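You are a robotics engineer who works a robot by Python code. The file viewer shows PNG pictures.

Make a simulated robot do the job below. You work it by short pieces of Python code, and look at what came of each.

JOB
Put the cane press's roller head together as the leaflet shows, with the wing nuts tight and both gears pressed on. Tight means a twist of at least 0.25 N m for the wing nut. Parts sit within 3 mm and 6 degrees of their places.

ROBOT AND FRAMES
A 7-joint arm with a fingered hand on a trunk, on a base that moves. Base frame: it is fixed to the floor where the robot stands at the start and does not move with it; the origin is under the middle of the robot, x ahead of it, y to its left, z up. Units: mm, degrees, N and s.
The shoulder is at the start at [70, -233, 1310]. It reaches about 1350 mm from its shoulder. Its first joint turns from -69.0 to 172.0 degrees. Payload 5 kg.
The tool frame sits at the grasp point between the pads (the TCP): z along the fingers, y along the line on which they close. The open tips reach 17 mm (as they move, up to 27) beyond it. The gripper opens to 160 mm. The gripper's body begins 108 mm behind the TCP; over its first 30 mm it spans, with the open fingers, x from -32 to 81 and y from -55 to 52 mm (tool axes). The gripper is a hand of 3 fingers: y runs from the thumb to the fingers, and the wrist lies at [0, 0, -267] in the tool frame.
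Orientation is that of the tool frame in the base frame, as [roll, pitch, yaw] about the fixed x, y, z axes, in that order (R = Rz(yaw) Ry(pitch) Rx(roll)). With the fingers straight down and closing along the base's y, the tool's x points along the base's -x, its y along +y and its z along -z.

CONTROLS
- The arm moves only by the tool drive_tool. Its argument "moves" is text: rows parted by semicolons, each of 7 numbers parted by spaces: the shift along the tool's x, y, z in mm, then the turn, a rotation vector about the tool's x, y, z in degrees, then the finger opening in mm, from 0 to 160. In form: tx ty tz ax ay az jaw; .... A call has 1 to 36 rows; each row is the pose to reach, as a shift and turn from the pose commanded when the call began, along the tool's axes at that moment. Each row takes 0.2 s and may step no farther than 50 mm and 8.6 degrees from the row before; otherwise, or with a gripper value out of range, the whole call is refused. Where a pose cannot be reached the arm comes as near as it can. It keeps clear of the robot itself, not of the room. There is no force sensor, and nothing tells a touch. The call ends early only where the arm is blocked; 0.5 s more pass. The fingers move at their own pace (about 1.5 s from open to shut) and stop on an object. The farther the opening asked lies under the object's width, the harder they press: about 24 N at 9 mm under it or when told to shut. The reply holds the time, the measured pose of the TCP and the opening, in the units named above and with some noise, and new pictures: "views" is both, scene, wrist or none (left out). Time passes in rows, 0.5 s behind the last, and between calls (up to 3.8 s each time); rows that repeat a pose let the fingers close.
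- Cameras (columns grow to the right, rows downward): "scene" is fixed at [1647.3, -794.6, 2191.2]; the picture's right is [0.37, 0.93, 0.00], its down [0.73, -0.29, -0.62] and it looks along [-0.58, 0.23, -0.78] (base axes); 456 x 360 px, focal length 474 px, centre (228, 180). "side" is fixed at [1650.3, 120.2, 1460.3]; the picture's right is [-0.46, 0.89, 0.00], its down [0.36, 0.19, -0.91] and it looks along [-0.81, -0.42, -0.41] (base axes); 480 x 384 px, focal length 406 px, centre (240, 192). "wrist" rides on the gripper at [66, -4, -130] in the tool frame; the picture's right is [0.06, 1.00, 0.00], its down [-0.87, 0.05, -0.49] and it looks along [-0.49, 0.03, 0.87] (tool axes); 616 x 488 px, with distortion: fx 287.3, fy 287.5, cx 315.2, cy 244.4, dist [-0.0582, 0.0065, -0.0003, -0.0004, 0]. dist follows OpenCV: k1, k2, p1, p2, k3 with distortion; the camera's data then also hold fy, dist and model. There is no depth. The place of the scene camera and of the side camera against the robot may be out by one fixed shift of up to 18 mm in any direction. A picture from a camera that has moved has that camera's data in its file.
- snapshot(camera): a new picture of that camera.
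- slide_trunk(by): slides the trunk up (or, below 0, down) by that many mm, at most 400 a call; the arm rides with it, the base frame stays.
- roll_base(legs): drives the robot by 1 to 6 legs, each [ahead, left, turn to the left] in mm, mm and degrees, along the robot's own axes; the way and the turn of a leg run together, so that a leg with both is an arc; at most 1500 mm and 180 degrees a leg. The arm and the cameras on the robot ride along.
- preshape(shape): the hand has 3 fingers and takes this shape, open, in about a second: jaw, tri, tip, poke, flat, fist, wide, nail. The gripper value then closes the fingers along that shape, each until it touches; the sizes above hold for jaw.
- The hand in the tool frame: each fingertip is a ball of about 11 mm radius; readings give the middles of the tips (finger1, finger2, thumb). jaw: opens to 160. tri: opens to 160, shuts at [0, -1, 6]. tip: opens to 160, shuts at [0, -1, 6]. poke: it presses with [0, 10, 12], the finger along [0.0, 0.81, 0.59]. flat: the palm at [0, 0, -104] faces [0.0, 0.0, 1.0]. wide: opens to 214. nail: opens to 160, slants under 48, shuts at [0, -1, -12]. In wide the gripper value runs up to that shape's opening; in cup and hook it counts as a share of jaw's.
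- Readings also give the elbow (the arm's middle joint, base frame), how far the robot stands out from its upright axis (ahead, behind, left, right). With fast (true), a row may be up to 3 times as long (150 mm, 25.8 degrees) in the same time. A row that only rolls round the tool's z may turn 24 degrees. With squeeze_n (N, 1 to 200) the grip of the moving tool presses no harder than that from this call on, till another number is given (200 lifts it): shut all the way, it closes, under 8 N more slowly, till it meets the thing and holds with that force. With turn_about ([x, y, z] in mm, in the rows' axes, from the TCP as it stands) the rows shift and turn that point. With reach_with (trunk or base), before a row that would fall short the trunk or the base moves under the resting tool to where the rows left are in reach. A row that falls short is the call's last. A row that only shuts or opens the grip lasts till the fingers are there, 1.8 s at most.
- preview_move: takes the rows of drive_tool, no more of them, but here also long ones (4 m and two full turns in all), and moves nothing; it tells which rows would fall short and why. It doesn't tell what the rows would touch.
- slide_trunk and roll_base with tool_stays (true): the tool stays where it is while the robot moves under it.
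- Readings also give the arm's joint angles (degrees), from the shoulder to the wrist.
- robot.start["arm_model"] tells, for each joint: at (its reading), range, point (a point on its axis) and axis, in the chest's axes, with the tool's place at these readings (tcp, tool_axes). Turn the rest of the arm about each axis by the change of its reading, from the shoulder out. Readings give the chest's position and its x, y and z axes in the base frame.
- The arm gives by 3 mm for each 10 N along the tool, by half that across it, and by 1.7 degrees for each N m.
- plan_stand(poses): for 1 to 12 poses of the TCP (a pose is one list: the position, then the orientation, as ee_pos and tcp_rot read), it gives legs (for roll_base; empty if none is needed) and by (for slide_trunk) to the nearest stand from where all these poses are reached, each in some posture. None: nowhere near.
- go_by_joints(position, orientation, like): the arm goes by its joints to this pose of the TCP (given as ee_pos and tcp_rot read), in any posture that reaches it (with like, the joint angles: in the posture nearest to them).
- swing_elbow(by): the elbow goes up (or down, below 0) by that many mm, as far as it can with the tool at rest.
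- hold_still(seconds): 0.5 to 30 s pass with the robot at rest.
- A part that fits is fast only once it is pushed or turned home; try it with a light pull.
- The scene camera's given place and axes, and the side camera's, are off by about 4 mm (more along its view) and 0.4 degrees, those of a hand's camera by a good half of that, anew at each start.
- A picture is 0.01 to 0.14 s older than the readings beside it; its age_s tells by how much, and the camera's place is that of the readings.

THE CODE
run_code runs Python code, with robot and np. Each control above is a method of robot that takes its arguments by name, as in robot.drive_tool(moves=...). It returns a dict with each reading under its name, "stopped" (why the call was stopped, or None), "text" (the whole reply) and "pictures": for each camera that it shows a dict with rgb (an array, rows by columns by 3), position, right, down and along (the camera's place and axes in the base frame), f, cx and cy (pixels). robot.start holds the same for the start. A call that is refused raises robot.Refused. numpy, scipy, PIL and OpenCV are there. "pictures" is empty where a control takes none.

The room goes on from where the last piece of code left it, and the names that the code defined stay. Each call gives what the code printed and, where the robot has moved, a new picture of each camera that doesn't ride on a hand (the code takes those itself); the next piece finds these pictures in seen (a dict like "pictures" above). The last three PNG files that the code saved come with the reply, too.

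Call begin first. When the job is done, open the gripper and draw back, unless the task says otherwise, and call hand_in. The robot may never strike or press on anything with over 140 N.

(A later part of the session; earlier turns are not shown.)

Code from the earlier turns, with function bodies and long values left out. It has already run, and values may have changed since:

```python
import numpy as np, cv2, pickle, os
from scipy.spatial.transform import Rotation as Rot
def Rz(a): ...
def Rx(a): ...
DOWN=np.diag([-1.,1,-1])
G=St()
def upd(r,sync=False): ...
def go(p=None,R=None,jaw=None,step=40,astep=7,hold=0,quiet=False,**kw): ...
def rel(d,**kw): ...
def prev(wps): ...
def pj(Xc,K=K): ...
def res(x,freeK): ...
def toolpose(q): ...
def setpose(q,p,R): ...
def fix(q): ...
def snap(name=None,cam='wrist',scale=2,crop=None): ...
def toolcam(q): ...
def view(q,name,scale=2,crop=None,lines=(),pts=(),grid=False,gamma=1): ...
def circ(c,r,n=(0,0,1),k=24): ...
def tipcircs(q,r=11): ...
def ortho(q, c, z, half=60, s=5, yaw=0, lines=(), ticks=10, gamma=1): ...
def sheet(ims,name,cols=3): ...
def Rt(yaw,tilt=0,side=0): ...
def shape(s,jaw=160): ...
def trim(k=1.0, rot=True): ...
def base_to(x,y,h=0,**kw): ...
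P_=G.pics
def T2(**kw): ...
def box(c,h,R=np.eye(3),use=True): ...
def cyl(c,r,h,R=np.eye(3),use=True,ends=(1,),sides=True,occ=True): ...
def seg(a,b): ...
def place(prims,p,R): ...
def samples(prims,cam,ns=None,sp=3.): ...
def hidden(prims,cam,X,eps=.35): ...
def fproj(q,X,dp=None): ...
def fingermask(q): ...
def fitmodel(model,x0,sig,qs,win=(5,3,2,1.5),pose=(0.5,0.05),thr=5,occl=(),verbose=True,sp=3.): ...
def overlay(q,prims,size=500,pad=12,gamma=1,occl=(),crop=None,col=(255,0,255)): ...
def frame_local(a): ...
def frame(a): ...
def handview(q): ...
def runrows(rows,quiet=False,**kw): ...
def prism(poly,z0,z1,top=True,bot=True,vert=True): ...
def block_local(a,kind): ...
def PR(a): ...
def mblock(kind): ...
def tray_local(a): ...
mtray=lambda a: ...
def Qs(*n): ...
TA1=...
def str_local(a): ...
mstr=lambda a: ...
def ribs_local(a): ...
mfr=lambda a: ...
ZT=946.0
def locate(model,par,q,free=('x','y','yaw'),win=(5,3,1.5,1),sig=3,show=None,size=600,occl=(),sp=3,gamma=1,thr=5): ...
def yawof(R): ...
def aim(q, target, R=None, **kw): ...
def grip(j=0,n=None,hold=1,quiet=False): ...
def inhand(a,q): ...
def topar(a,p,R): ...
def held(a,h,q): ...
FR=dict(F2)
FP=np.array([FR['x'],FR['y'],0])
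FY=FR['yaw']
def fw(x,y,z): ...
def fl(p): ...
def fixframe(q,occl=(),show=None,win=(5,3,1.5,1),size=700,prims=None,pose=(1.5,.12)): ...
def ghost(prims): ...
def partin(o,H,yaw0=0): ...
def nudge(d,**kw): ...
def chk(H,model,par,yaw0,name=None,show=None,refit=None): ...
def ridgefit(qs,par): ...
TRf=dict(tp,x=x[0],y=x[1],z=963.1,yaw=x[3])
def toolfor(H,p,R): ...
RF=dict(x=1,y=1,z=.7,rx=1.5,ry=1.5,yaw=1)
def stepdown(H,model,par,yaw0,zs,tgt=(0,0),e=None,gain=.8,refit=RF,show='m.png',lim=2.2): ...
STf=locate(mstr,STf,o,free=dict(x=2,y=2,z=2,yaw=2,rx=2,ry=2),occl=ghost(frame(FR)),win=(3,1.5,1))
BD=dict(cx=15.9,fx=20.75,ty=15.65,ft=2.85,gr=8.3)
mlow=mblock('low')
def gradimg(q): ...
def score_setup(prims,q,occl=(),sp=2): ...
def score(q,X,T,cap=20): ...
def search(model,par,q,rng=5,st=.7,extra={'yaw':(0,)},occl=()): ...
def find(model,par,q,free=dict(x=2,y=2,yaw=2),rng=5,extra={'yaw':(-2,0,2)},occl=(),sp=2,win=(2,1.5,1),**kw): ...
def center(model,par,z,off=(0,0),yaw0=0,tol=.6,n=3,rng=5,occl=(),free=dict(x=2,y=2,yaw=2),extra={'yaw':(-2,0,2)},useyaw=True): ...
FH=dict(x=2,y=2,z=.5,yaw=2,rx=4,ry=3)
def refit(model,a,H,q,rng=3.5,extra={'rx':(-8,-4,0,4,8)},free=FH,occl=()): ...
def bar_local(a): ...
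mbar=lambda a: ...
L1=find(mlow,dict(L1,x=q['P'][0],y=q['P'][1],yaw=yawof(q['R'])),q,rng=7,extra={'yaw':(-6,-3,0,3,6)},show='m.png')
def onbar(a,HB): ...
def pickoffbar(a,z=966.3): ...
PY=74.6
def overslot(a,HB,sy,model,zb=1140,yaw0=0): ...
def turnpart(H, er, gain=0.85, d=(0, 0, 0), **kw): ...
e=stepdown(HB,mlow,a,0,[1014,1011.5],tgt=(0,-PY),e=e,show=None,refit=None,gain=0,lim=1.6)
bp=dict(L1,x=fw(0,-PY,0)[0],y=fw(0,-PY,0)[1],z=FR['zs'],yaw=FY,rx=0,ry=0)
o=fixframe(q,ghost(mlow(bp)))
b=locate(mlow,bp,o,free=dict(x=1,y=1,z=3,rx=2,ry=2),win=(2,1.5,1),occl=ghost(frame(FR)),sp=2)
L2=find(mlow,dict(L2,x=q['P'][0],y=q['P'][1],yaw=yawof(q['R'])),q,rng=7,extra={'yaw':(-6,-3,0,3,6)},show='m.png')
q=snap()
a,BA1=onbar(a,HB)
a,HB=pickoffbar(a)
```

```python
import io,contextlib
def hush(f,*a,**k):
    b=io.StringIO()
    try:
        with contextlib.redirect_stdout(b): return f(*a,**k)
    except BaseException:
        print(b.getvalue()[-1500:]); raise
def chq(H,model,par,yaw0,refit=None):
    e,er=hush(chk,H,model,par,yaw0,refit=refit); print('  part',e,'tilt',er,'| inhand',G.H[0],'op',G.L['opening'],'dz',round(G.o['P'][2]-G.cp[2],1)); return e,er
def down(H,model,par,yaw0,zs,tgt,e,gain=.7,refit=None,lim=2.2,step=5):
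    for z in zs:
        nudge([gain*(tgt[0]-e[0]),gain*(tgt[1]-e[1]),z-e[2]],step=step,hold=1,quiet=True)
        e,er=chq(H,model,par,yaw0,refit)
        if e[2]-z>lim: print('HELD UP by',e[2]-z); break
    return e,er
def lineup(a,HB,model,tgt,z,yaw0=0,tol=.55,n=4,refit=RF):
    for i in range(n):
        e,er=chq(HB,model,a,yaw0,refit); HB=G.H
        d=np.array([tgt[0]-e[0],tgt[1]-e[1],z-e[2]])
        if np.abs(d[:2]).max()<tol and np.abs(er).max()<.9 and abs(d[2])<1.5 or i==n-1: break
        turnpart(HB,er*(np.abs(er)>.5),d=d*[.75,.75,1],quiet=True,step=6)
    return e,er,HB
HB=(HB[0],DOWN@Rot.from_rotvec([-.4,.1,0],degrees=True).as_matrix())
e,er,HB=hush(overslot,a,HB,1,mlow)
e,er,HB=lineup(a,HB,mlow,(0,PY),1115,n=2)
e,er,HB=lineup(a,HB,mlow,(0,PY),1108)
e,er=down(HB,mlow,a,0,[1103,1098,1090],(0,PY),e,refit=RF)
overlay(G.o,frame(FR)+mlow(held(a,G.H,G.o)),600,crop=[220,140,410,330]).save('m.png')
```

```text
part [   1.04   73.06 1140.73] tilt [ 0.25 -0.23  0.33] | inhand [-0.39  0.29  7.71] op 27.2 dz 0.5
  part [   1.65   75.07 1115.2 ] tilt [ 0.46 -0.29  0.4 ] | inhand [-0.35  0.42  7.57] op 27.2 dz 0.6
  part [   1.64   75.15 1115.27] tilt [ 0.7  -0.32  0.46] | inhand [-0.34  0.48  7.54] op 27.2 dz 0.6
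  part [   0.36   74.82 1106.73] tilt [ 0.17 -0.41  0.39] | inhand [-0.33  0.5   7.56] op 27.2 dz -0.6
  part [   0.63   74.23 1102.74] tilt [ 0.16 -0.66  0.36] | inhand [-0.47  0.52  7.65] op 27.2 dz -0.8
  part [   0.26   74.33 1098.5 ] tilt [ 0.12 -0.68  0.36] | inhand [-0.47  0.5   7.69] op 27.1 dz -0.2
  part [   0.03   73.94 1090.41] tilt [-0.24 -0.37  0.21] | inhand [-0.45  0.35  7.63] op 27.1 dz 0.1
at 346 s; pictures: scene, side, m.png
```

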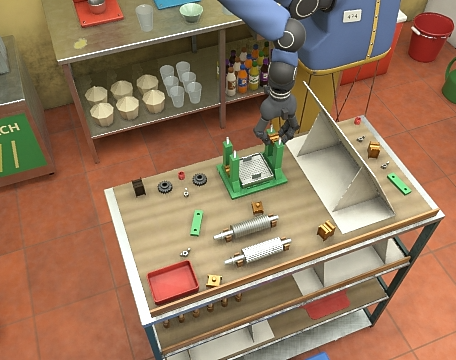

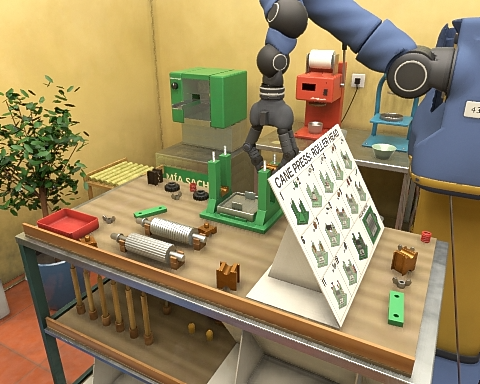

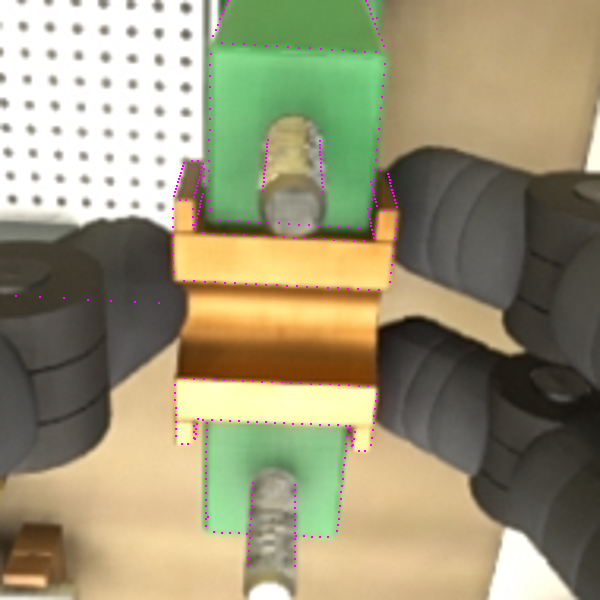

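```python
HB=G.H
e,er=down(HB,mlow,a,0,[1070,1048,1028,1018,1014,1012],(0,PY),e,gain=.5,lim=2.6)
grip(42,12,quiet=True,hold=2)
nudge([0,0,140],step=25,quiet=True,hold=1)
go(fw(55,PY-15,1160),Rt(FY),jaw=80,hold=1,quiet=True)
def seatcheck(model,par,sy,z,key,free=dict(x=1,y=1,z=3,rx=2,ry=2),show='m.png'):
    q=snap(); bp=dict(par,x=fw(0,sy*PY,0)[0],y=fw(0,sy*PY,0)[1],z=z,yaw=FY,rx=0,ry=0)
    o=fixframe(q,ghost(model(bp)))
    b=locate(model,bp,o,free=free,win=(2,1.5,1),occl=ghost(frame(FR))+G.extra,sp=2); print('SEAT',key,fl(PR(b)[0]))
    overlay(o,model(b),600,pad=50,occl=ghost(frame(FR))).save(show); G.parts[key]=b; G.extra=G.extra+ghost(model(b)); return b
b=seatcheck(mlow,L1,1,FR['zs'],'low+')
AX=Rx(-90)  # local z -> +y
def roller_local(a):
    # origin: middle of the drum on the axis; +y toward the short end
    pr=[cyl([0,0,0],a['R'],a['L'],AX,ends=(-1,1))]
    pr.append(cyl([0,(a['L']+a['e1'])/2,0],a['r'],(a['e1']-a['L'])/2,AX,ends=(-1,1)))
    pr.append(cyl([0,-(a['L']+a['c'])/2,0],a['r'],(a['c']-a['L'])/2,AX,ends=(1,)))
    pr.append(cyl([0,-(a['c']+a['cw']/2),0],a['cr'],a['cw']/2,AX,ends=(-1,1)))
    pr.append(cyl([0,-(a['c']+a['cw']+a['e2']-4)/2,0],a['r2'],(a['e2']-4-a['c']-a['cw'])/2,AX,ends=()))
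    pr.append(cyl([0,-a['e2']+.2,0],a['r3'],.2,AX,ends=(-1,),sides=False))
    return pr
mrol=lambda a: place(roller_local(a),*PR(a))
R0=dict(x=929.5,y=-428,z=974,yaw=-.8,R=22.5,L=57,e1=91,r=8,c=93,cw=3,cr=11,r2=7.5,e2=121,r3=5)
sgR=dict(x=3,y=3,z=3,yaw=1,R=2,L=3,e1=3,r=1,c=3,cw=1,cr=1,r2=1,e2=3,r3=1)
RO1,oq=fitmodel(mrol,R0,sgR,Qs('g4','g5','g6','g3','g7','f2','b0'),win=(5,3,2,1.2,1),pose=(.8,.1),sp=3)
ims=[overlay(q,mrol(RO1),800) for q in oq[:4]]
sheet(ims[:3],'m2.png',1)
```

```text
part [  -0.05   74.75 1070.3 ] tilt [-0.26 -0.38  0.21] | inhand [-0.45  0.35  7.63] op 27.2 dz 0.4
  part [   0.67   75.   1047.54] tilt [-0.26 -0.34  0.17] | inhand [-0.45  0.35  7.63] op 27.2 dz -0.0
  part [   0.43   74.76 1027.85] tilt [-0.26 -0.37  0.17] | inhand [-0.45  0.35  7.63] op 27.2 dz -0.2
  part [  -0.03   74.83 1019.34] tilt [-0.19 -0.36  0.21] | inhand [-0.45  0.35  7.63] op 27.2 dz 1.1
  part [  -0.07   74.75 1012.57] tilt [-0.19 -0.31  0.21] | inhand [-0.45  0.35  7.63] op 26.8 dz -0.3
  part [  -1.28   75.17 1012.88] tilt [-0.02  0.04  0.21] | inhand [-0.45  0.35  7.63] op 26.7 dz 0.6
  pose fix [ 0.45 -0.28  0.59] [ 0.09 -0.04  0.26]
{'z': 998.62, 'x': 730.48, 'y': -262.81, 'rx': -0.12, 'ry': -0.11}
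  n [106] med [0.18]
SEAT low+ [ -0.19  74.07 998.62]
{'x': 928.61, 'y': -428.16, 'z': 971.97, 'yaw': -1.04, 'R': 21.43, 'L': 57.24, 'e1': 91.29, 'r': 7.78, 'c': 93.88, 'cw': 0.26, 'cr': 11.66, 'r2': 7.85, 'e2': 121.66, 'r3': 4.86}
  n [98, 131, 145, 63, 163, 100, 167] med [0.2, 0.24, 0.22, 0.4, 0.31, 0.46, 0.3]
at 357 s; pictures: scene, side, m.png, m2.png
```

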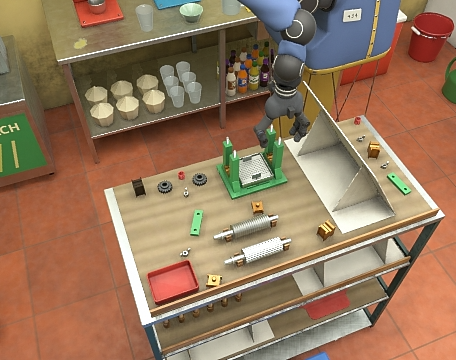

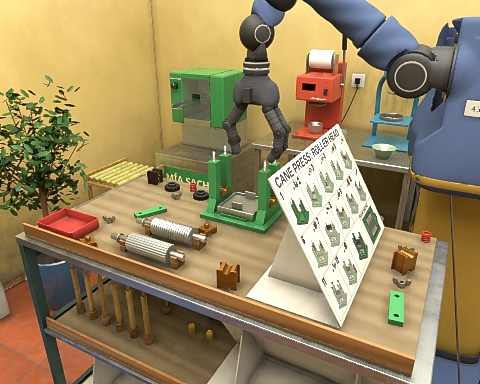

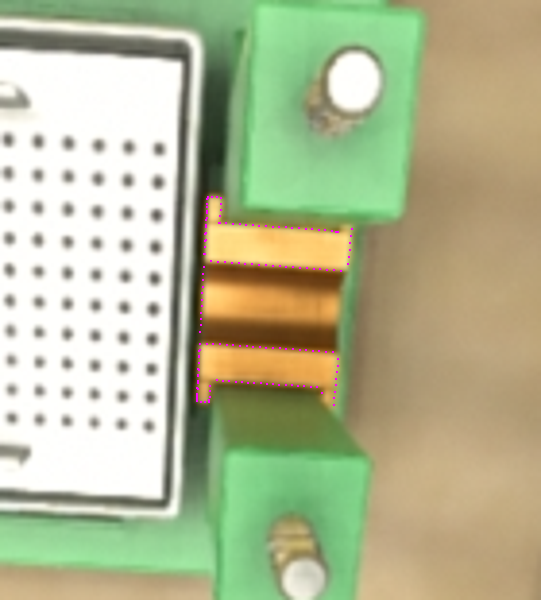

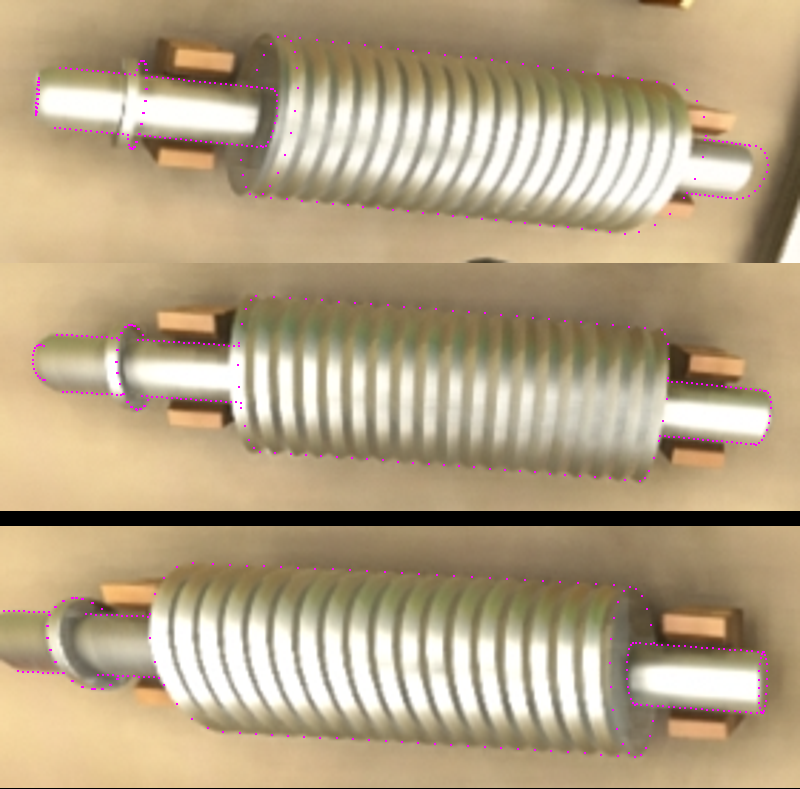

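```python
go([900,-400,1160],Rt(FY),jaw=120,quiet=True)
go([990,-440,1090],Rt(FY),hold=1,quiet=True); trim(.8); qa=snap('r0',scale=0)
go([928.6,-432,1090],Rt(FY+90),hold=1,quiet=True); qb=snap('r1',scale=0)
go([928.6,-432,1030],jaw=60,hold=1,quiet=True); qc=snap('r2',scale=0)
ims=[ortho(q,(928.6,-428.2),972,(32,130),5.5,-1) for q in(qa,qb,qc)]
sheet(ims,'m.png',1)
```

```text
at 365 s; pictures: scene, side, m.png
```

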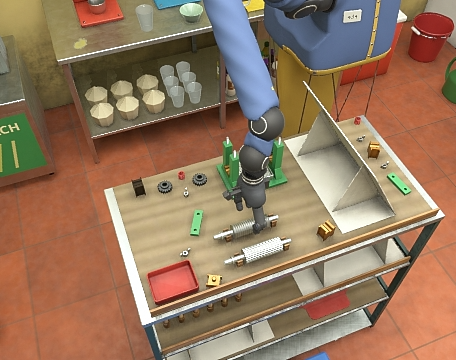

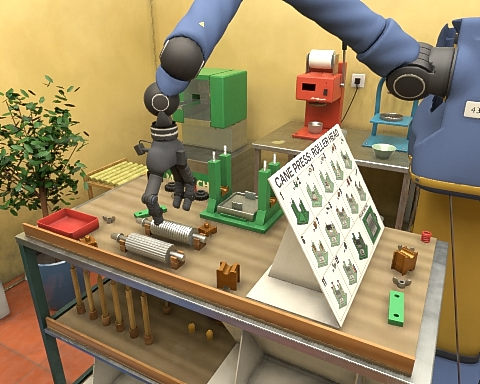

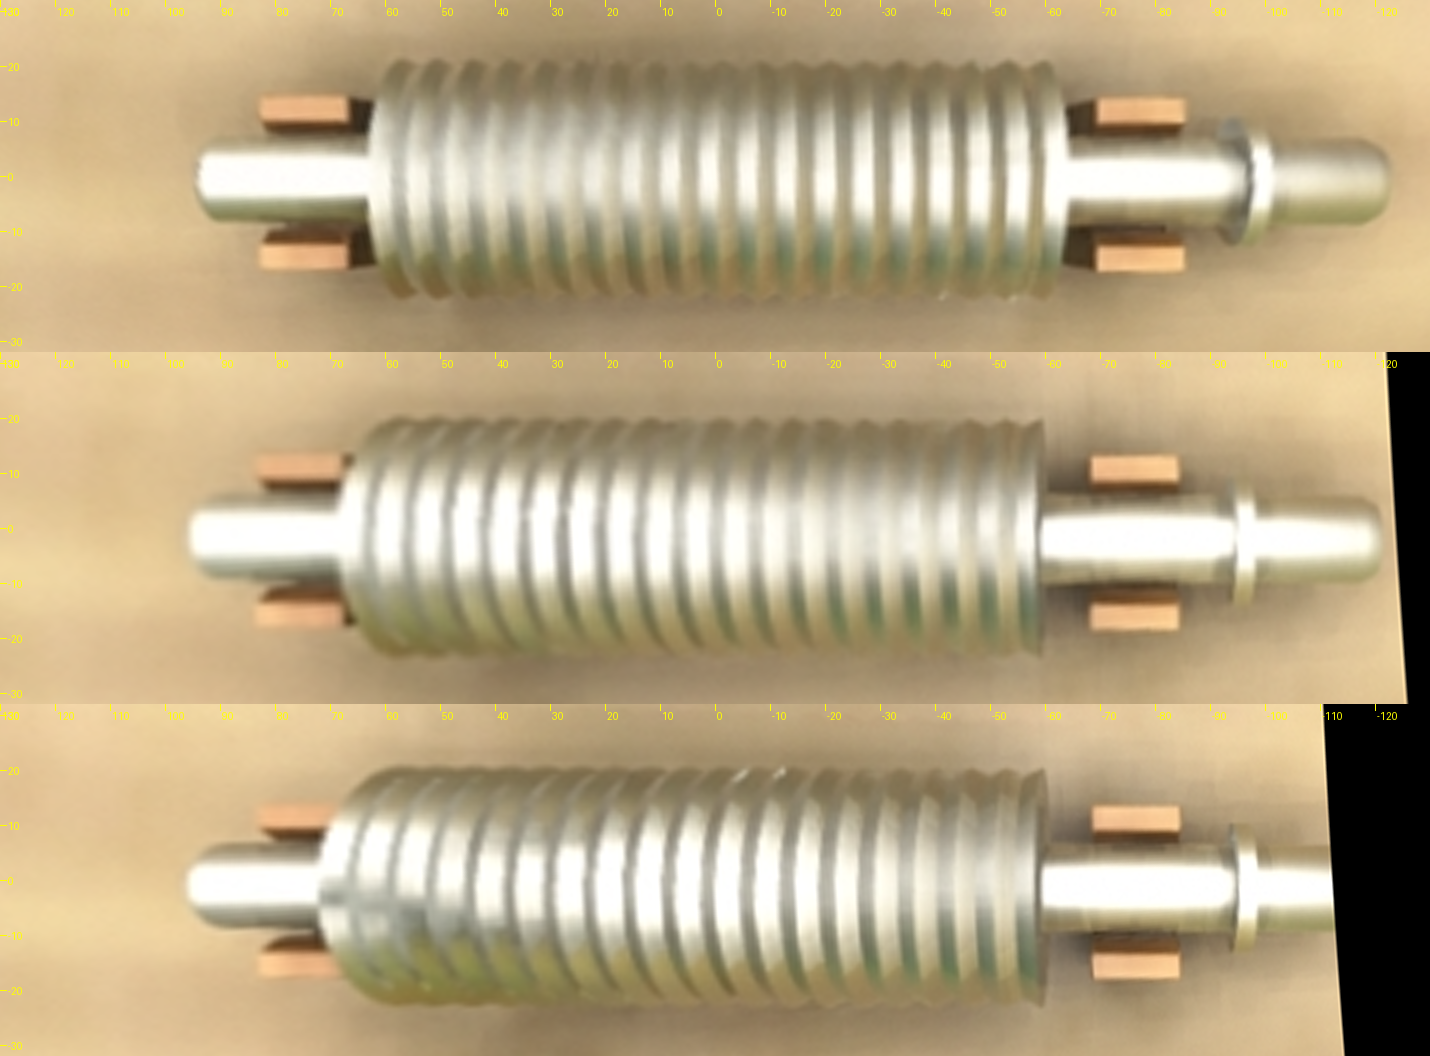

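```python
R0=dict(x=928,y=-429.6,z=972,yaw=-1,R=21.4,L=58.3,e1=93,r=7.8,c=92.6,cw=3,cr=11.5,r2=7.8,e2=120,r3=5)
sgR=dict(x=1,y=1,z=2,yaw=1,R=1,L=1,e1=2,r=.5,c=1,cw=.3,cr=1,r2=.5,e2=2,r3=1)
RO1,oq=fitmodel(mrol,R0,sgR,[qa,qb,qc]+Qs('g4','g5','g6','g3','g7'),win=(1.5,1.2,1),pose=(.6,.06),sp=2)
RO2,oq2=fitmodel(mrol,dict(RO1,x=1017,y=-431.2),sgR,[qa,qb,qc]+Qs('g4','g5','g6','g3','g7'),win=(3,2,1.2,1),pose=(.6,.06),sp=2)
sheet([overlay(oq[0],mrol(RO1),900),overlay(oq2[0],mrol(RO2),900),overlay(oq[2],mrol(RO1),900).rotate(90,expand=True)],'m.png',1)
```

```text
{'x': 928.04, 'y': -429.59, 'z': 970.52, 'yaw': -1.11, 'R': 21.63, 'L': 58.25, 'e1': 92.17, 'r': 7.9, 'c': 92.59, 'cw': 3.31, 'cr': 11.71, 'r2': 7.95, 'e2': 118.92, 'r3': 6.45}
  n [146, 138, 146, 82, 150, 158, 64, 183] med [0.2, 0.18, 0.21, 0.39, 0.23, 0.22, 0.23, 0.27]
{'x': 1017.83, 'y': -431.73, 'z': 970.5, 'yaw': -1.13, 'R': 21.89, 'L': 58.15, 'e1': 92.12, 'r': 7.88, 'c': 92.43, 'cw': 3.33, 'cr': 11.75, 'r2': 8.04, 'e2': 117.93, 'r3': 7.23}
  n [167, 158, 145, 129, 188, 160, 79, 166] med [0.2, 0.21, 0.18, 0.27, 0.21, 0.24, 0.46, 0.25]
at 365 s; pictures: m.png
```

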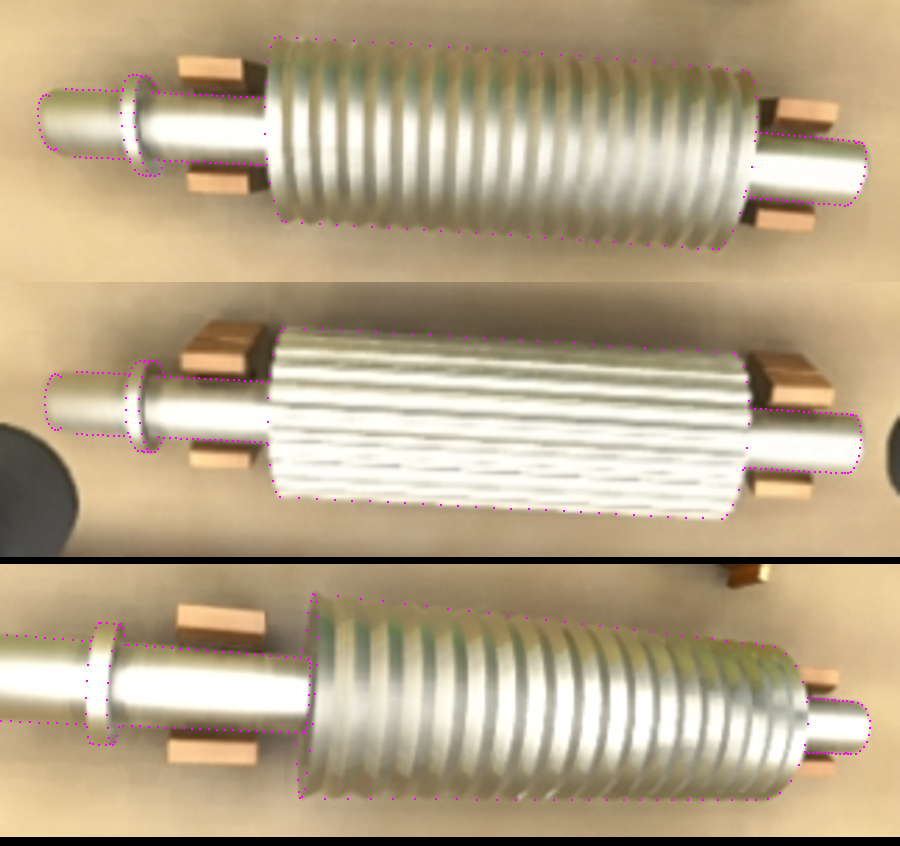

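```python
RO1.update(e2=120,r3=5.5); RO2.update(e2=120,r3=5.5)
def pickroller(RO):
    go([RO['x'],RO['y']-3.3,1012],Rt(RO['yaw']+90),jaw=58,step=15,hold=1,quiet=True)
    a,q=center(mrol,RO,1005,off=(-3.3,-.5),yaw0=90,n=2,rng=2.1,extra={'yaw':(0,)},free=dict(x=2,y=2,yaw=.5))
    rel([0,0,-30],step=8,hold=1,quiet=True)
    a,q=center(mrol,a,973.3,off=(-3.3,-.5),yaw0=90,n=2,rng=1.4,extra={'yaw':(0,)},free=dict(x=2,y=2,yaw=.5))
    grip(0,200,hold=2)
    fr=dict(x=2,y=2,z=.5,yaw=1,rx=1)
    q=snap(); a,H=refit(mrol,a,inhand(a,q),q,extra={'yaw':(0,)},rng=2.1,free=fr)
    z0=G.p[2]-G.cp[2]
    rel([0,0,8],step=2,hold=6)
    q=snap(); a,H=refit(mrol,a,H,q,extra={'yaw':(0,)},rng=1.4,free=dict(fr,z=2))
    print('sag',G.p[2]-G.cp[2]-z0)
    overlay(q,mrol(a),800,pad=60).save('m.png'); return a,H
a,HR=pickroller(RO1)
```

```text
{'x': 927.64, 'y': -429.78, 'yaw': -1.14}
  n [155] med [0.23]
  centre off [-2.14  1.47 -7.31] -0.06
{'x': 927.41, 'y': -429.48, 'yaw': -1.16}
  n [155] med [0.37]
  centre off [-0.91  0.24 -1.07] -0.07
{'x': 927.0, 'y': -429.33, 'yaw': -1.13}
  n [129] med [0.49]
  centre off [-0.87 -0.4  -3.58] -0.03
{'x': 928.13, 'y': -429.8, 'yaw': -1.14}
  n [145] med [0.25]
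  centre off [ 0.25 -0.6   0.47] -0.05
grip t 370.5 p [ 926.7 -433.4  972.4] rpy [179.9   0.2 -91.1] op 39.7 | err [ 1.23 -1.41 -0.34] rot [0.2 0.1 0.1] | j [-36 131   0  98 -43  27 -56] 
   tips [[15.7, 27.0, 6.1], [-15.7, 28.2, 6.0], [0.5, -31.0, 3.8]]
{'x': 927.99, 'y': -429.66, 'z': 971.27, 'yaw': -1.15, 'rx': -0.29}
  n [129] med [0.2]
  inhand [-2.79 -0.44  1.16] [ -0.41   0.32 -90.07] 39.7 [[15.7, 27.0, 6.1], [-15.7, 28.2, 6.0], [0.5, -31.0, 3.8]]
 t 372.7 p [ 927.2 -434.   975.2] rpy [179.8   0.2 -91.1] op 38.9 | err [ 1.73 -2.01 -5.54] rot [0.2 0.2 0.1] | j [-35 131   0  98 -43  27 -56] 
{'x': 927.17, 'y': -430.46, 'z': 973.63, 'yaw': -1.17, 'rx': 0.48}
  n [125] med [0.22]
  inhand [-2.7  -0.48  1.87] [  0.17  -0.26 -90.1 ] 38.9 [[15.2, 29.6, 6.1], [-14.6, 29.2, 5.5], [-0.2, -32.1, 3.9]]
sag -5.199999999999932
at 373 s; pictures: scene, side, m.png
```

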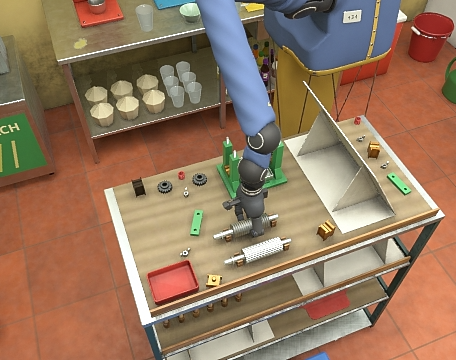

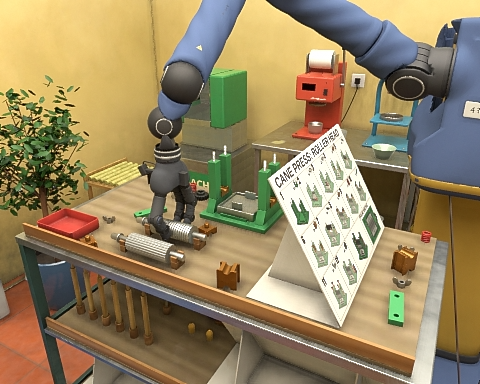

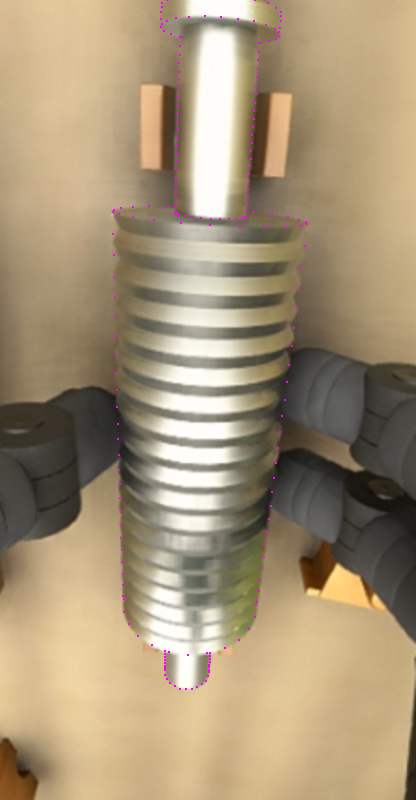

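```python
frR=dict(x=2,y=2,z=2,yaw=1,rx=1)
rel([0,0,5],step=2,hold=1,quiet=True)
for i in range(3):
    r=robot.hold_still(seconds=4); upd(r)
    q=snap(); a,HR=refit(mrol,a,HR,q,extra={'yaw':(0,)},rng=.7,free=frR); print(G.L['time_s'],G.p-G.cp)
```

```text
{'x': 926.57, 'y': -430.33, 'z': 981.74, 'yaw': -1.12, 'rx': 0.16}
  n [122] med [0.2]
  inhand [-2.75 -0.58  1.8 ] [ -0.07  -0.02 -90.02] 39.1 [[14.7, 28.3, 5.6], [-14.6, 29.2, 5.5], [-0.2, -32.1, 3.9]]
377.9 [-0.27 -1.31 -2.14]
{'x': 926.58, 'y': -430.32, 'z': 981.76, 'yaw': -1.12, 'rx': 0.13}
  n [125] med [0.19]
  inhand [-2.76 -0.58  1.78] [ -0.09   0.   -90.02] 39.1 [[14.7, 28.3, 5.6], [-14.6, 29.2, 5.5], [-0.2, -32.1, 3.9]]
381.9 [-0.27 -1.31 -2.14]
{'x': 926.71, 'y': -430.33, 'z': 981.71, 'yaw': -1.11, 'rx': 0.11}
  n [127] med [0.21]
  inhand [-2.75 -0.67  1.83] [ -0.11   0.02 -90.02] 38.7 [[14.7, 28.3, 5.6], [-14.6, 27.4, 6.4], [0.1, -31.6, 5.0]]
385.9 [-0.17 -1.31 -2.14]
at 386 s; pictures: scene, side
```

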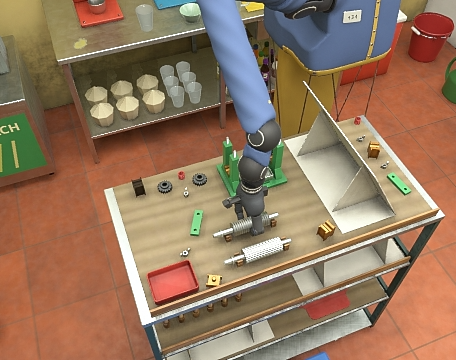

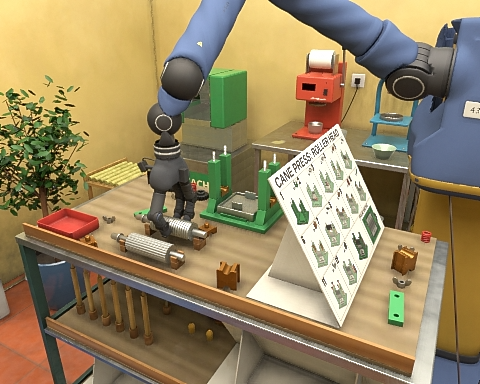

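```python
def rollerover(a,HR,zstop):
    go(np.r_[G.cp[:2],1175],step=14,quiet=True)
    pt,Rt_=toolfor(HR,fw(0,0,1170),Rz(FY))
    go(pt,Rt_,step=14,hold=2,quiet=True); trim(.8)
    e,er,HR=lineup(a,HR,mrol,(0,0),1150,n=2,refit=frR)
    e,er=chq(HR,mrol,a,0,frR)
    e,er=down(HR,mrol,a,0,[z for z in (1120,1085) if z>zstop+15]+[zstop+8],(0,0),e,step=8)
    e,er,HR=lineup(a,HR,mrol,(0,G.ytgt),zstop,n=4,refit=frR,tol=.45)
    overlay(G.o,frame(FR)+mrol(held(a,G.H,G.o))+sum([mblock(k[:-1])(b) for k,b in G.parts.items()],[]),900,crop=[180,0,450,430]).save('m.png')
    return e,er,HR
G.ytgt=-.3
e,er,HR=rollerover(a,HR,1040)
```

```text
part [   3.05   -2.05 1169.22] tilt [-0.16 -0.02 -0.09] | inhand [-2.76 -0.87  2.83] op 38.0 dz 0.4
  part [   0.22   -0.36 1151.14] tilt [-0.16 -0.01 -0.02] | inhand [-2.75 -0.92  2.89] op 38.0 dz 1.6
  part [   0.22   -0.36 1151.11] tilt [-0.17 -0.02 -0.03] | inhand [-2.74 -0.93  2.88] op 38.0 dz 1.6
  part [  -0.11    1.22 1118.05] tilt [-0.18  0.12  0.03] | inhand [-2.75 -0.92  2.89] op 38.0 dz -0.4
  part [   1.11    0.11 1085.43] tilt [-0.24  0.11  0.07] | inhand [-2.75 -0.92  2.89] op 38.0 dz 0.1
  part [  -0.3    -0.37 1048.23] tilt [-0.29  0.04  0.07] | inhand [-2.75 -0.92  2.89] op 38.0 dz 0.3
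  part [  -0.31   -0.4  1047.98] tilt [-0.18  0.05  0.1 ] | inhand [-2.74 -0.92  3.14] op 38.0 dz 0.3
  part [  -0.56    0.15 1039.18] tilt [0.02 0.1  0.09] | inhand [-2.75 -0.93  3.1 ] op 38.0 dz -0.6
  part [   0.07   -0.02 1040.59] tilt [0.01 0.06 0.12] | inhand [-2.76 -0.95  3.07] op 38.0 dz -0.0
at 400 s; pictures: scene, side, m.png
```

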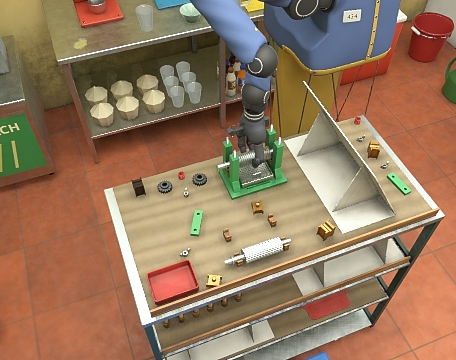

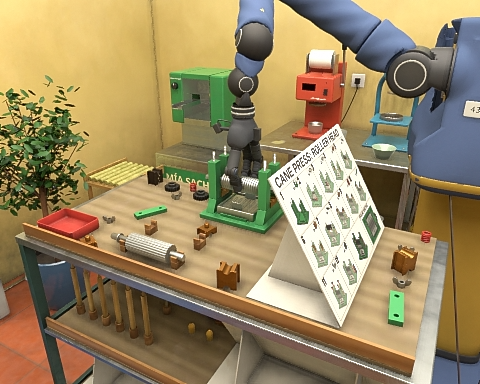

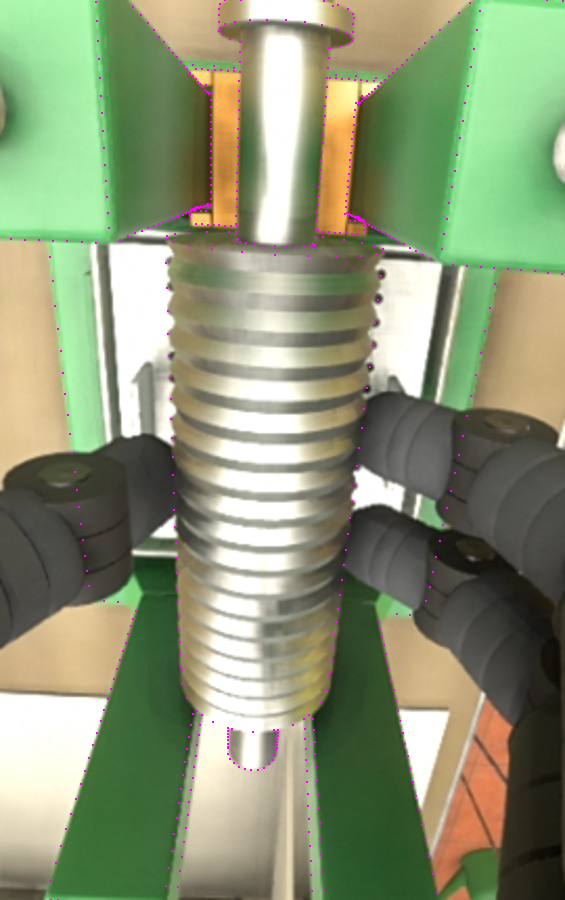

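```python
e,er=down(HR,mrol,a,0,[1036,1032,1028,1022,1017],(0,-.3),e,refit=frR,lim=1.9)
```

```text
part [  -0.86   -0.81 1035.98] tilt [0.28 0.1  0.08] | inhand [-2.72 -0.85  3.18] op 38.0 dz 0.1
  part [   0.02   -0.49 1033.2 ] tilt [0.34 0.1  0.1 ] | inhand [-2.71 -0.84  3.25] op 38.0 dz 1.3
  part [   0.18   -0.61 1028.32] tilt [ 0.17  0.14 -0.16] | inhand [-2.73 -0.9   3.26] op 38.0 dz 1.7
  part [  -0.31    0.13 1020.9 ] tilt [ 0.23  0.14 -0.01] | inhand [-2.72 -0.92  3.32] op 38.0 dz 0.6
  part [  -0.04   -0.52 1016.58] tilt [ 0.2   0.12 -0.02] | inhand [-2.72 -0.98  3.32] op 38.0 dz 0.2
at 403 s; pictures: scene, side
```

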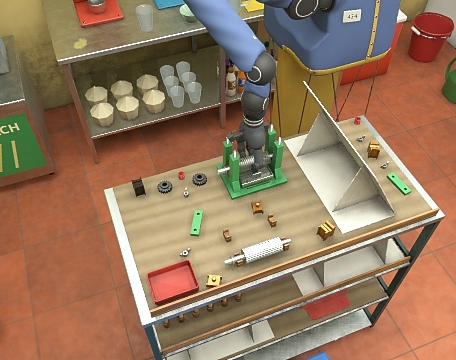

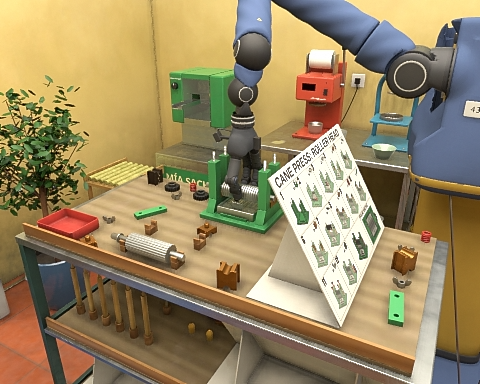

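```python
HR=G.H
for i in range(3):
    nudge([0,0,-2],quiet=True,hold=1); e,er=chq(HR,mrol,a,0,frR)
grip(52,200,hold=2)
nudge([0,0,50],step=10,hold=1,quiet=True)
q=snap(); rp=dict(RO1,x=FP[0],y=FP[1],z=e[2],yaw=FY,rx=0); o=fixframe(q,ghost(mrol(rp)))
ROf1=locate(mrol,rp,o,free=dict(x=1,y=1,z=2,yaw=1,rx=1),win=(2,1.5,1),occl=ghost(frame(FR)),sp=2); print(fl(PR(ROf1)[0]))
view(o,'m.png',2.2,(140,0,480,450))
```

```text
part [  -0.56   -0.04 1015.54] tilt [-0.39  0.14 -0.19] | inhand [-2.74 -0.91  3.05] op 38.0 dz 0.9
  part [  -0.16   -0.11 1015.97] tilt [-0.49  0.04 -0.06] | inhand [-2.76 -0.88  2.94] op 38.0 dz 3.2
  part [   0.19   -0.52 1015.01] tilt [-0.18  0.04  0.05] | inhand [-2.8  -0.9   2.73] op 38.0 dz 4.1
grip t 406.6 p [ 727.  -341.  1016.9] rpy [179.7   0.1 -91.1] op 52.5 | err [-1.27 -0.52  3.21] rot [-0.09  0.19 -0.03] | j [ -5 122 -12 127 -57  15 -50] 
   tips [[14.7, 36.1, 6.7], [-14.4, 36.1, 5.5], [-0.1, -35.7, 4.4]]
  pose fix [ 0.73 -0.33  0.8 ] [-0.13 -0.02  0.18]
{'x': 729.43, 'y': -337.37, 'z': 1014.97, 'yaw': -0.79, 'rx': -0.08}
  n [168] med [0.36]
[  -0.07   -0.49 1014.97]
at 409 s; pictures: scene, side, m.png
```

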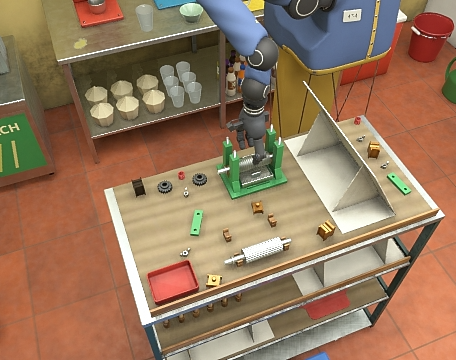

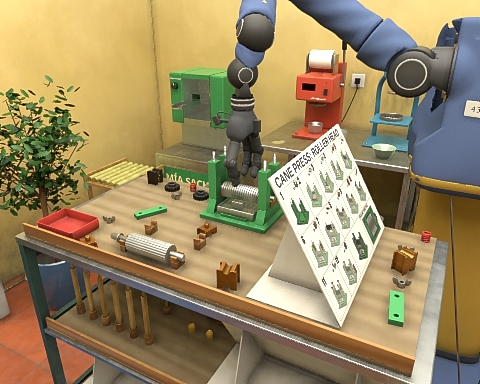

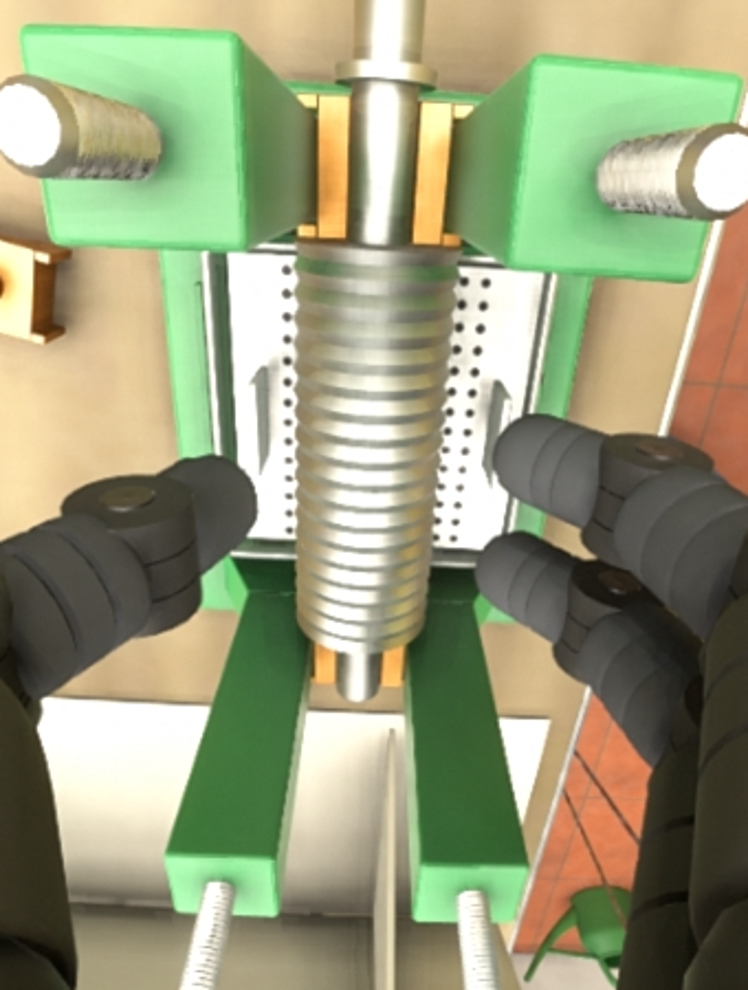

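```python
G.extra=G.extra+ghost(mrol(ROf1))
mtall=mblock('tall'); TA1=dict(TA1,**BD); TA1.update(z=ZT,H=45.8)
nudge([0,0,100],step=25,quiet=True)
def picktall(TA,yaw0=0,zg=35):
    go([TA['x'],TA['y'],1025],Rt(TA['yaw']+yaw0),jaw=46,step=20,hold=1,quiet=True); trim(.7)
    a,q=hush(center,mtall,TA,1015,off=(0,-.5),yaw0=yaw0,n=2)
    rel([0,0,-30],step=10,hold=1,quiet=True)
    a,q=center(mtall,a,ZT+zg,off=(0,-.5),yaw0=yaw0,n=3,rng=2.1)
    grip(0,15,hold=2)
    q=snap(); a,H=refit(mtall,a,inhand(a,q),q,extra={'rx':(-2,0,2)},rng=2.1)
    rel([0,0,10],step=3,hold=4,quiet=True)
    q=snap(); a,H=refit(mtall,a,H,q,extra={'rx':(-2,0,2)},rng=2.1)
    overlay(q,mtall(a),600,pad=40).save('m.png'); return a,H
go([TA1['x'],TA1['y']-30,1165],Rt(TA1['yaw']),jaw=46,quiet=True)
go([TA1['x'],TA1['y'],1060],quiet=True)
a,HB=picktall(TA1)
```

```text
{'x': 1027.6, 'y': -222.44, 'yaw': 104.24}
  n [210] med [0.21]
  centre off [ 1.74  0.02 -4.53] 0.05
{'x': 1027.36, 'y': -221.51, 'yaw': 103.93}
  n [209] med [0.27]
  centre off [-0.39  0.12  0.  ] -0.27
grip t 419.9 p [1027.  -222.5  980.4] rpy [179.8  -0.1 -75.8] op 26.8 | err [-1.61 -0.12 -2.14] rot [-0.02  0.08  0.  ] | j [-51 137  29  98 -55  23 -57] 
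   tips [[14.9, 22.6, 6.7], [-14.7, 23.8, 6.6], [0.5, -24.7, 4.7]]
{'z': 945.15, 'x': 1026.72, 'y': -221.5, 'yaw': 104.37, 'rx': -0.02, 'ry': -0.21}
  n [187] med [0.22]
  inhand [-0.6  -0.   35.59] [-0.21 -0.34  0.18] 26.8 [[14.9, 22.6, 6.7], [-14.7, 23.8, 6.6], [0.5, -24.7, 4.7]]
{'z': 956.65, 'x': 1026.88, 'y': -221.75, 'yaw': 104.22, 'rx': -0.04, 'ry': -0.43}
  n [188] med [0.18]
  inhand [-0.84  0.02 35.99] [-0.19 -0.56  0.03] 26.8 [[14.9, 22.6, 6.7], [-14.7, 23.8, 6.6], [0.5, -24.7, 4.7]]
at 422 s; pictures: scene, side, m.png
```

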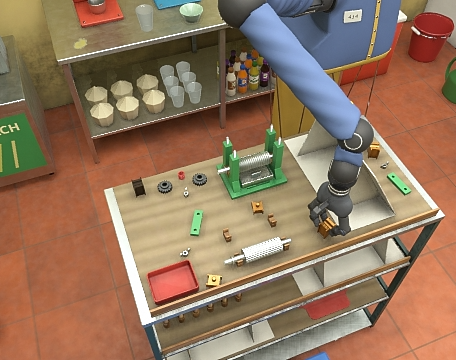

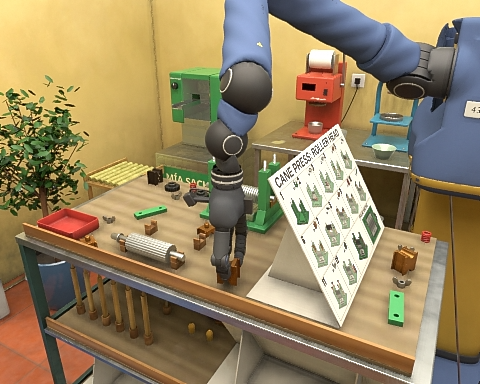

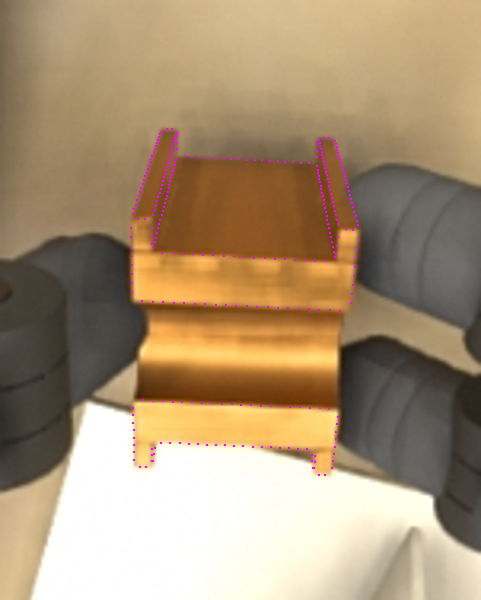

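```python
go(G.cp+[0,-25,60],step=15,quiet=True)
e,er,HB=hush(overslot,a,HB,-1,mtall)
e,er,HB=lineup(a,HB,mtall,(0,-PY),1115,n=2)
e,er,HB=lineup(a,HB,mtall,(0,-PY),1108)
e,er=down(HB,mtall,a,0,[1103,1098,1090],(0,-PY),e,refit=RF)
overlay(G.o,frame(FR)+mtall(held(a,G.H,G.o)),600,crop=[220,140,410,330]).save('m.png')
```

```text
part [  -0.14  -74.87 1140.85] tilt [-0.26  0.1  -0.2 ] | inhand [-0.73 -0.14 36.34] op 26.8 dz 1.2
  part [   1.4   -74.   1115.27] tilt [-0.2   0.06 -0.3 ] | inhand [-0.75 -0.24 36.31] op 26.4 dz 1.4
  part [   1.37  -73.94 1115.29] tilt [-0.21  0.05 -0.06] | inhand [-0.78 -0.16 36.31] op 26.4 dz 1.5
  part [   0.41  -74.02 1107.63] tilt [-0.37 -0.15  0.09] | inhand [-0.85 -0.22 36.26] op 26.4 dz 1.0
  part [  -0.29  -74.28 1107.49] tilt [-0.3  -0.17  0.17] | inhand [-0.84 -0.15 36.25] op 26.4 dz 0.5
  part [   0.22  -75.24 1103.53] tilt [-0.41 -0.29  0.13] | inhand [-0.94 -0.2  36.16] op 26.4 dz 1.0
  part [   0.39  -75.07 1098.  ] tilt [-0.43 -0.22 -0.36] | inhand [-0.87 -0.35 36.21] op 26.4 dz 1.0
  part [  -0.    -74.76 1090.45] tilt [-0.12 -0.61  0.01] | inhand [-1.16 -0.09 36.38] op 26.4 dz 1.6
at 434 s; pictures: scene, side, m.png
```

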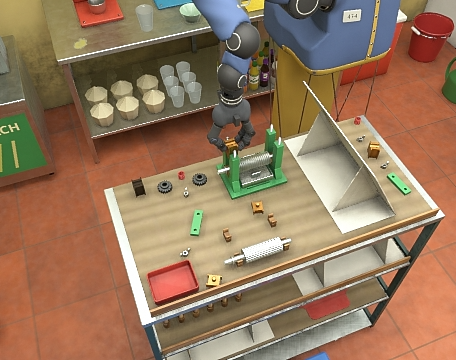

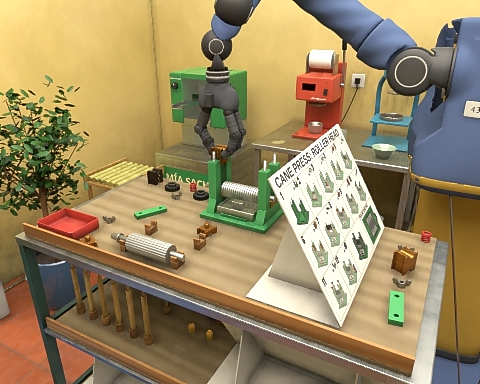

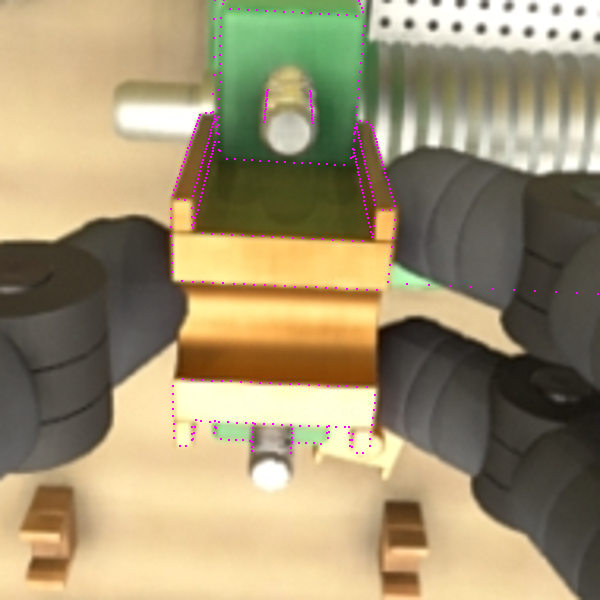

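```python
e,er=down(HB,mtall,a,0,[1065,1043,1037,1032,1026,1018,1015.5,1013.5],(0,-75.3),e,gain=.6,lim=2.3)
```

```text
part [  -0.01  -75.34 1064.58] tilt [-0.2  -0.14  0.21] | inhand [-0.84 -0.15 36.25] op 26.4 dz 1.1
  part [   0.6   -74.96 1042.64] tilt [-0.26 -0.16  0.22] | inhand [-0.84 -0.15 36.25] op 26.4 dz 0.7
  part [  -0.28  -75.74 1038.28] tilt [-0.24 -0.24  0.19] | inhand [-0.84 -0.15 36.25] op 26.4 dz 2.0
  part [   0.24  -75.4  1031.14] tilt [-0.31 -0.18  0.22] | inhand [-0.84 -0.15 36.25] op 26.4 dz 1.1
  part [   0.42  -75.24 1026.63] tilt [-0.35 -0.21  0.19] | inhand [-0.84 -0.15 36.25] op 26.4 dz 1.8
  part [   0.03  -74.64 1017.5 ] tilt [-0.34 -0.19  0.23] | inhand [-0.84 -0.15 36.25] op 26.4 dz 1.3
  part [   0.23  -74.9  1016.31] tilt [-0.27 -0.25  0.21] | inhand [-0.84 -0.15 36.25] op 26.4 dz 2.1
  part [   0.54  -74.33 1015.63] tilt [-0.13 -0.38  0.24] | inhand [-0.84 -0.15 36.25] op 26.7 dz 4.2
at 441 s; pictures: scene, side
```

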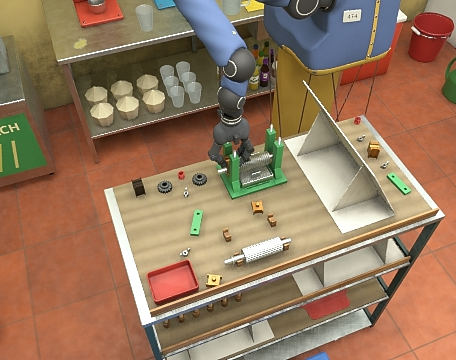

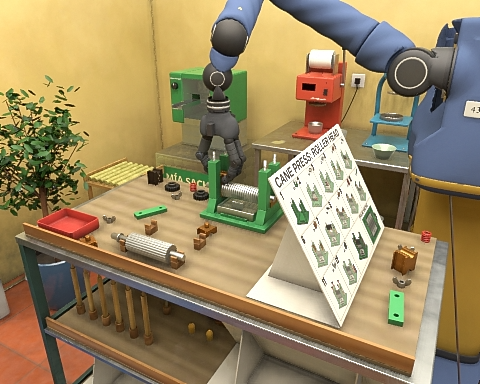

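```python
nudge([0,-.3,2],quiet=True); grip(42,15,quiet=True,hold=2)
nudge([0,0,110],step=20,quiet=True,hold=1)
go(fw(55,-PY,1165),Rt(FY),jaw=80,hold=1,quiet=True)
b=seatcheck(mtall,TA1,-1,1015.3,'tall-')
go([760,-380,1290],Rt(0),jaw=60,quiet=True)
base_to(230,560)
TA2,oq=fitmodel(mtall,search(mtall,dict(TA1,x=817,y=96,yaw=55),P_['c7'],rng=14,st=1.4,extra={'yaw':range(-90,90,5)}),dict(x=2,y=2,yaw=3),Qs('c7','c0','c1','c2','c3','c5','c6','l0'),win=(3,2,1),pose=(.8,.1),sp=2)
overlay(oq[-1],mtall(TA2),400).save('m2.png')
print(prev([([TA2['x'],TA2['y'],1290],Rt(TA2['yaw'])),([TA2['x'],TA2['y'],980],Rt(TA2['yaw']))]))
```

```text
pose fix [ 1.01 -0.25  0.9 ] [-0.07 -0.11  0.18]
{'z': 1014.53, 'x': 728.21, 'y': -411.71, 'rx': 0.69, 'ry': -0.37}
  n [86] med [0.2]
SEAT tall- [  -0.12  -74.85 1014.53]
base t 450.4 p [ 750.9  -73.9 1287.5] rpy [ 179.7    0.  -179.9] op 59.0 | err [ 0.21 -0.18  0.09] rot [ 0.1  -0.03 -0.04] | j [  5 135  -5 112 -71  41  26] 
   xyh [231.1, 553.8, 0.5] chest [235.6, 545.9, 1309.5] [573.0, 280.0, 280.0, 735.0]
{'x': 802.7, 'y': 95.82, 'yaw': -29.36}
  n [108, 218, 247, 243, 178, 176, 121, 200] med [0.07, 0.07, 0.21, 0.13, 0.3, 0.13, 0.08, 0.08]
every row is in reach
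fingertips at the last pose, as now bent (base frame): [[809.0, 139.0, 974.0], [836.0, 124.0, 973.0], [782.0, 59.0, 975.0]]
at 450 s; pictures: scene, side, m.png, m2.png
```

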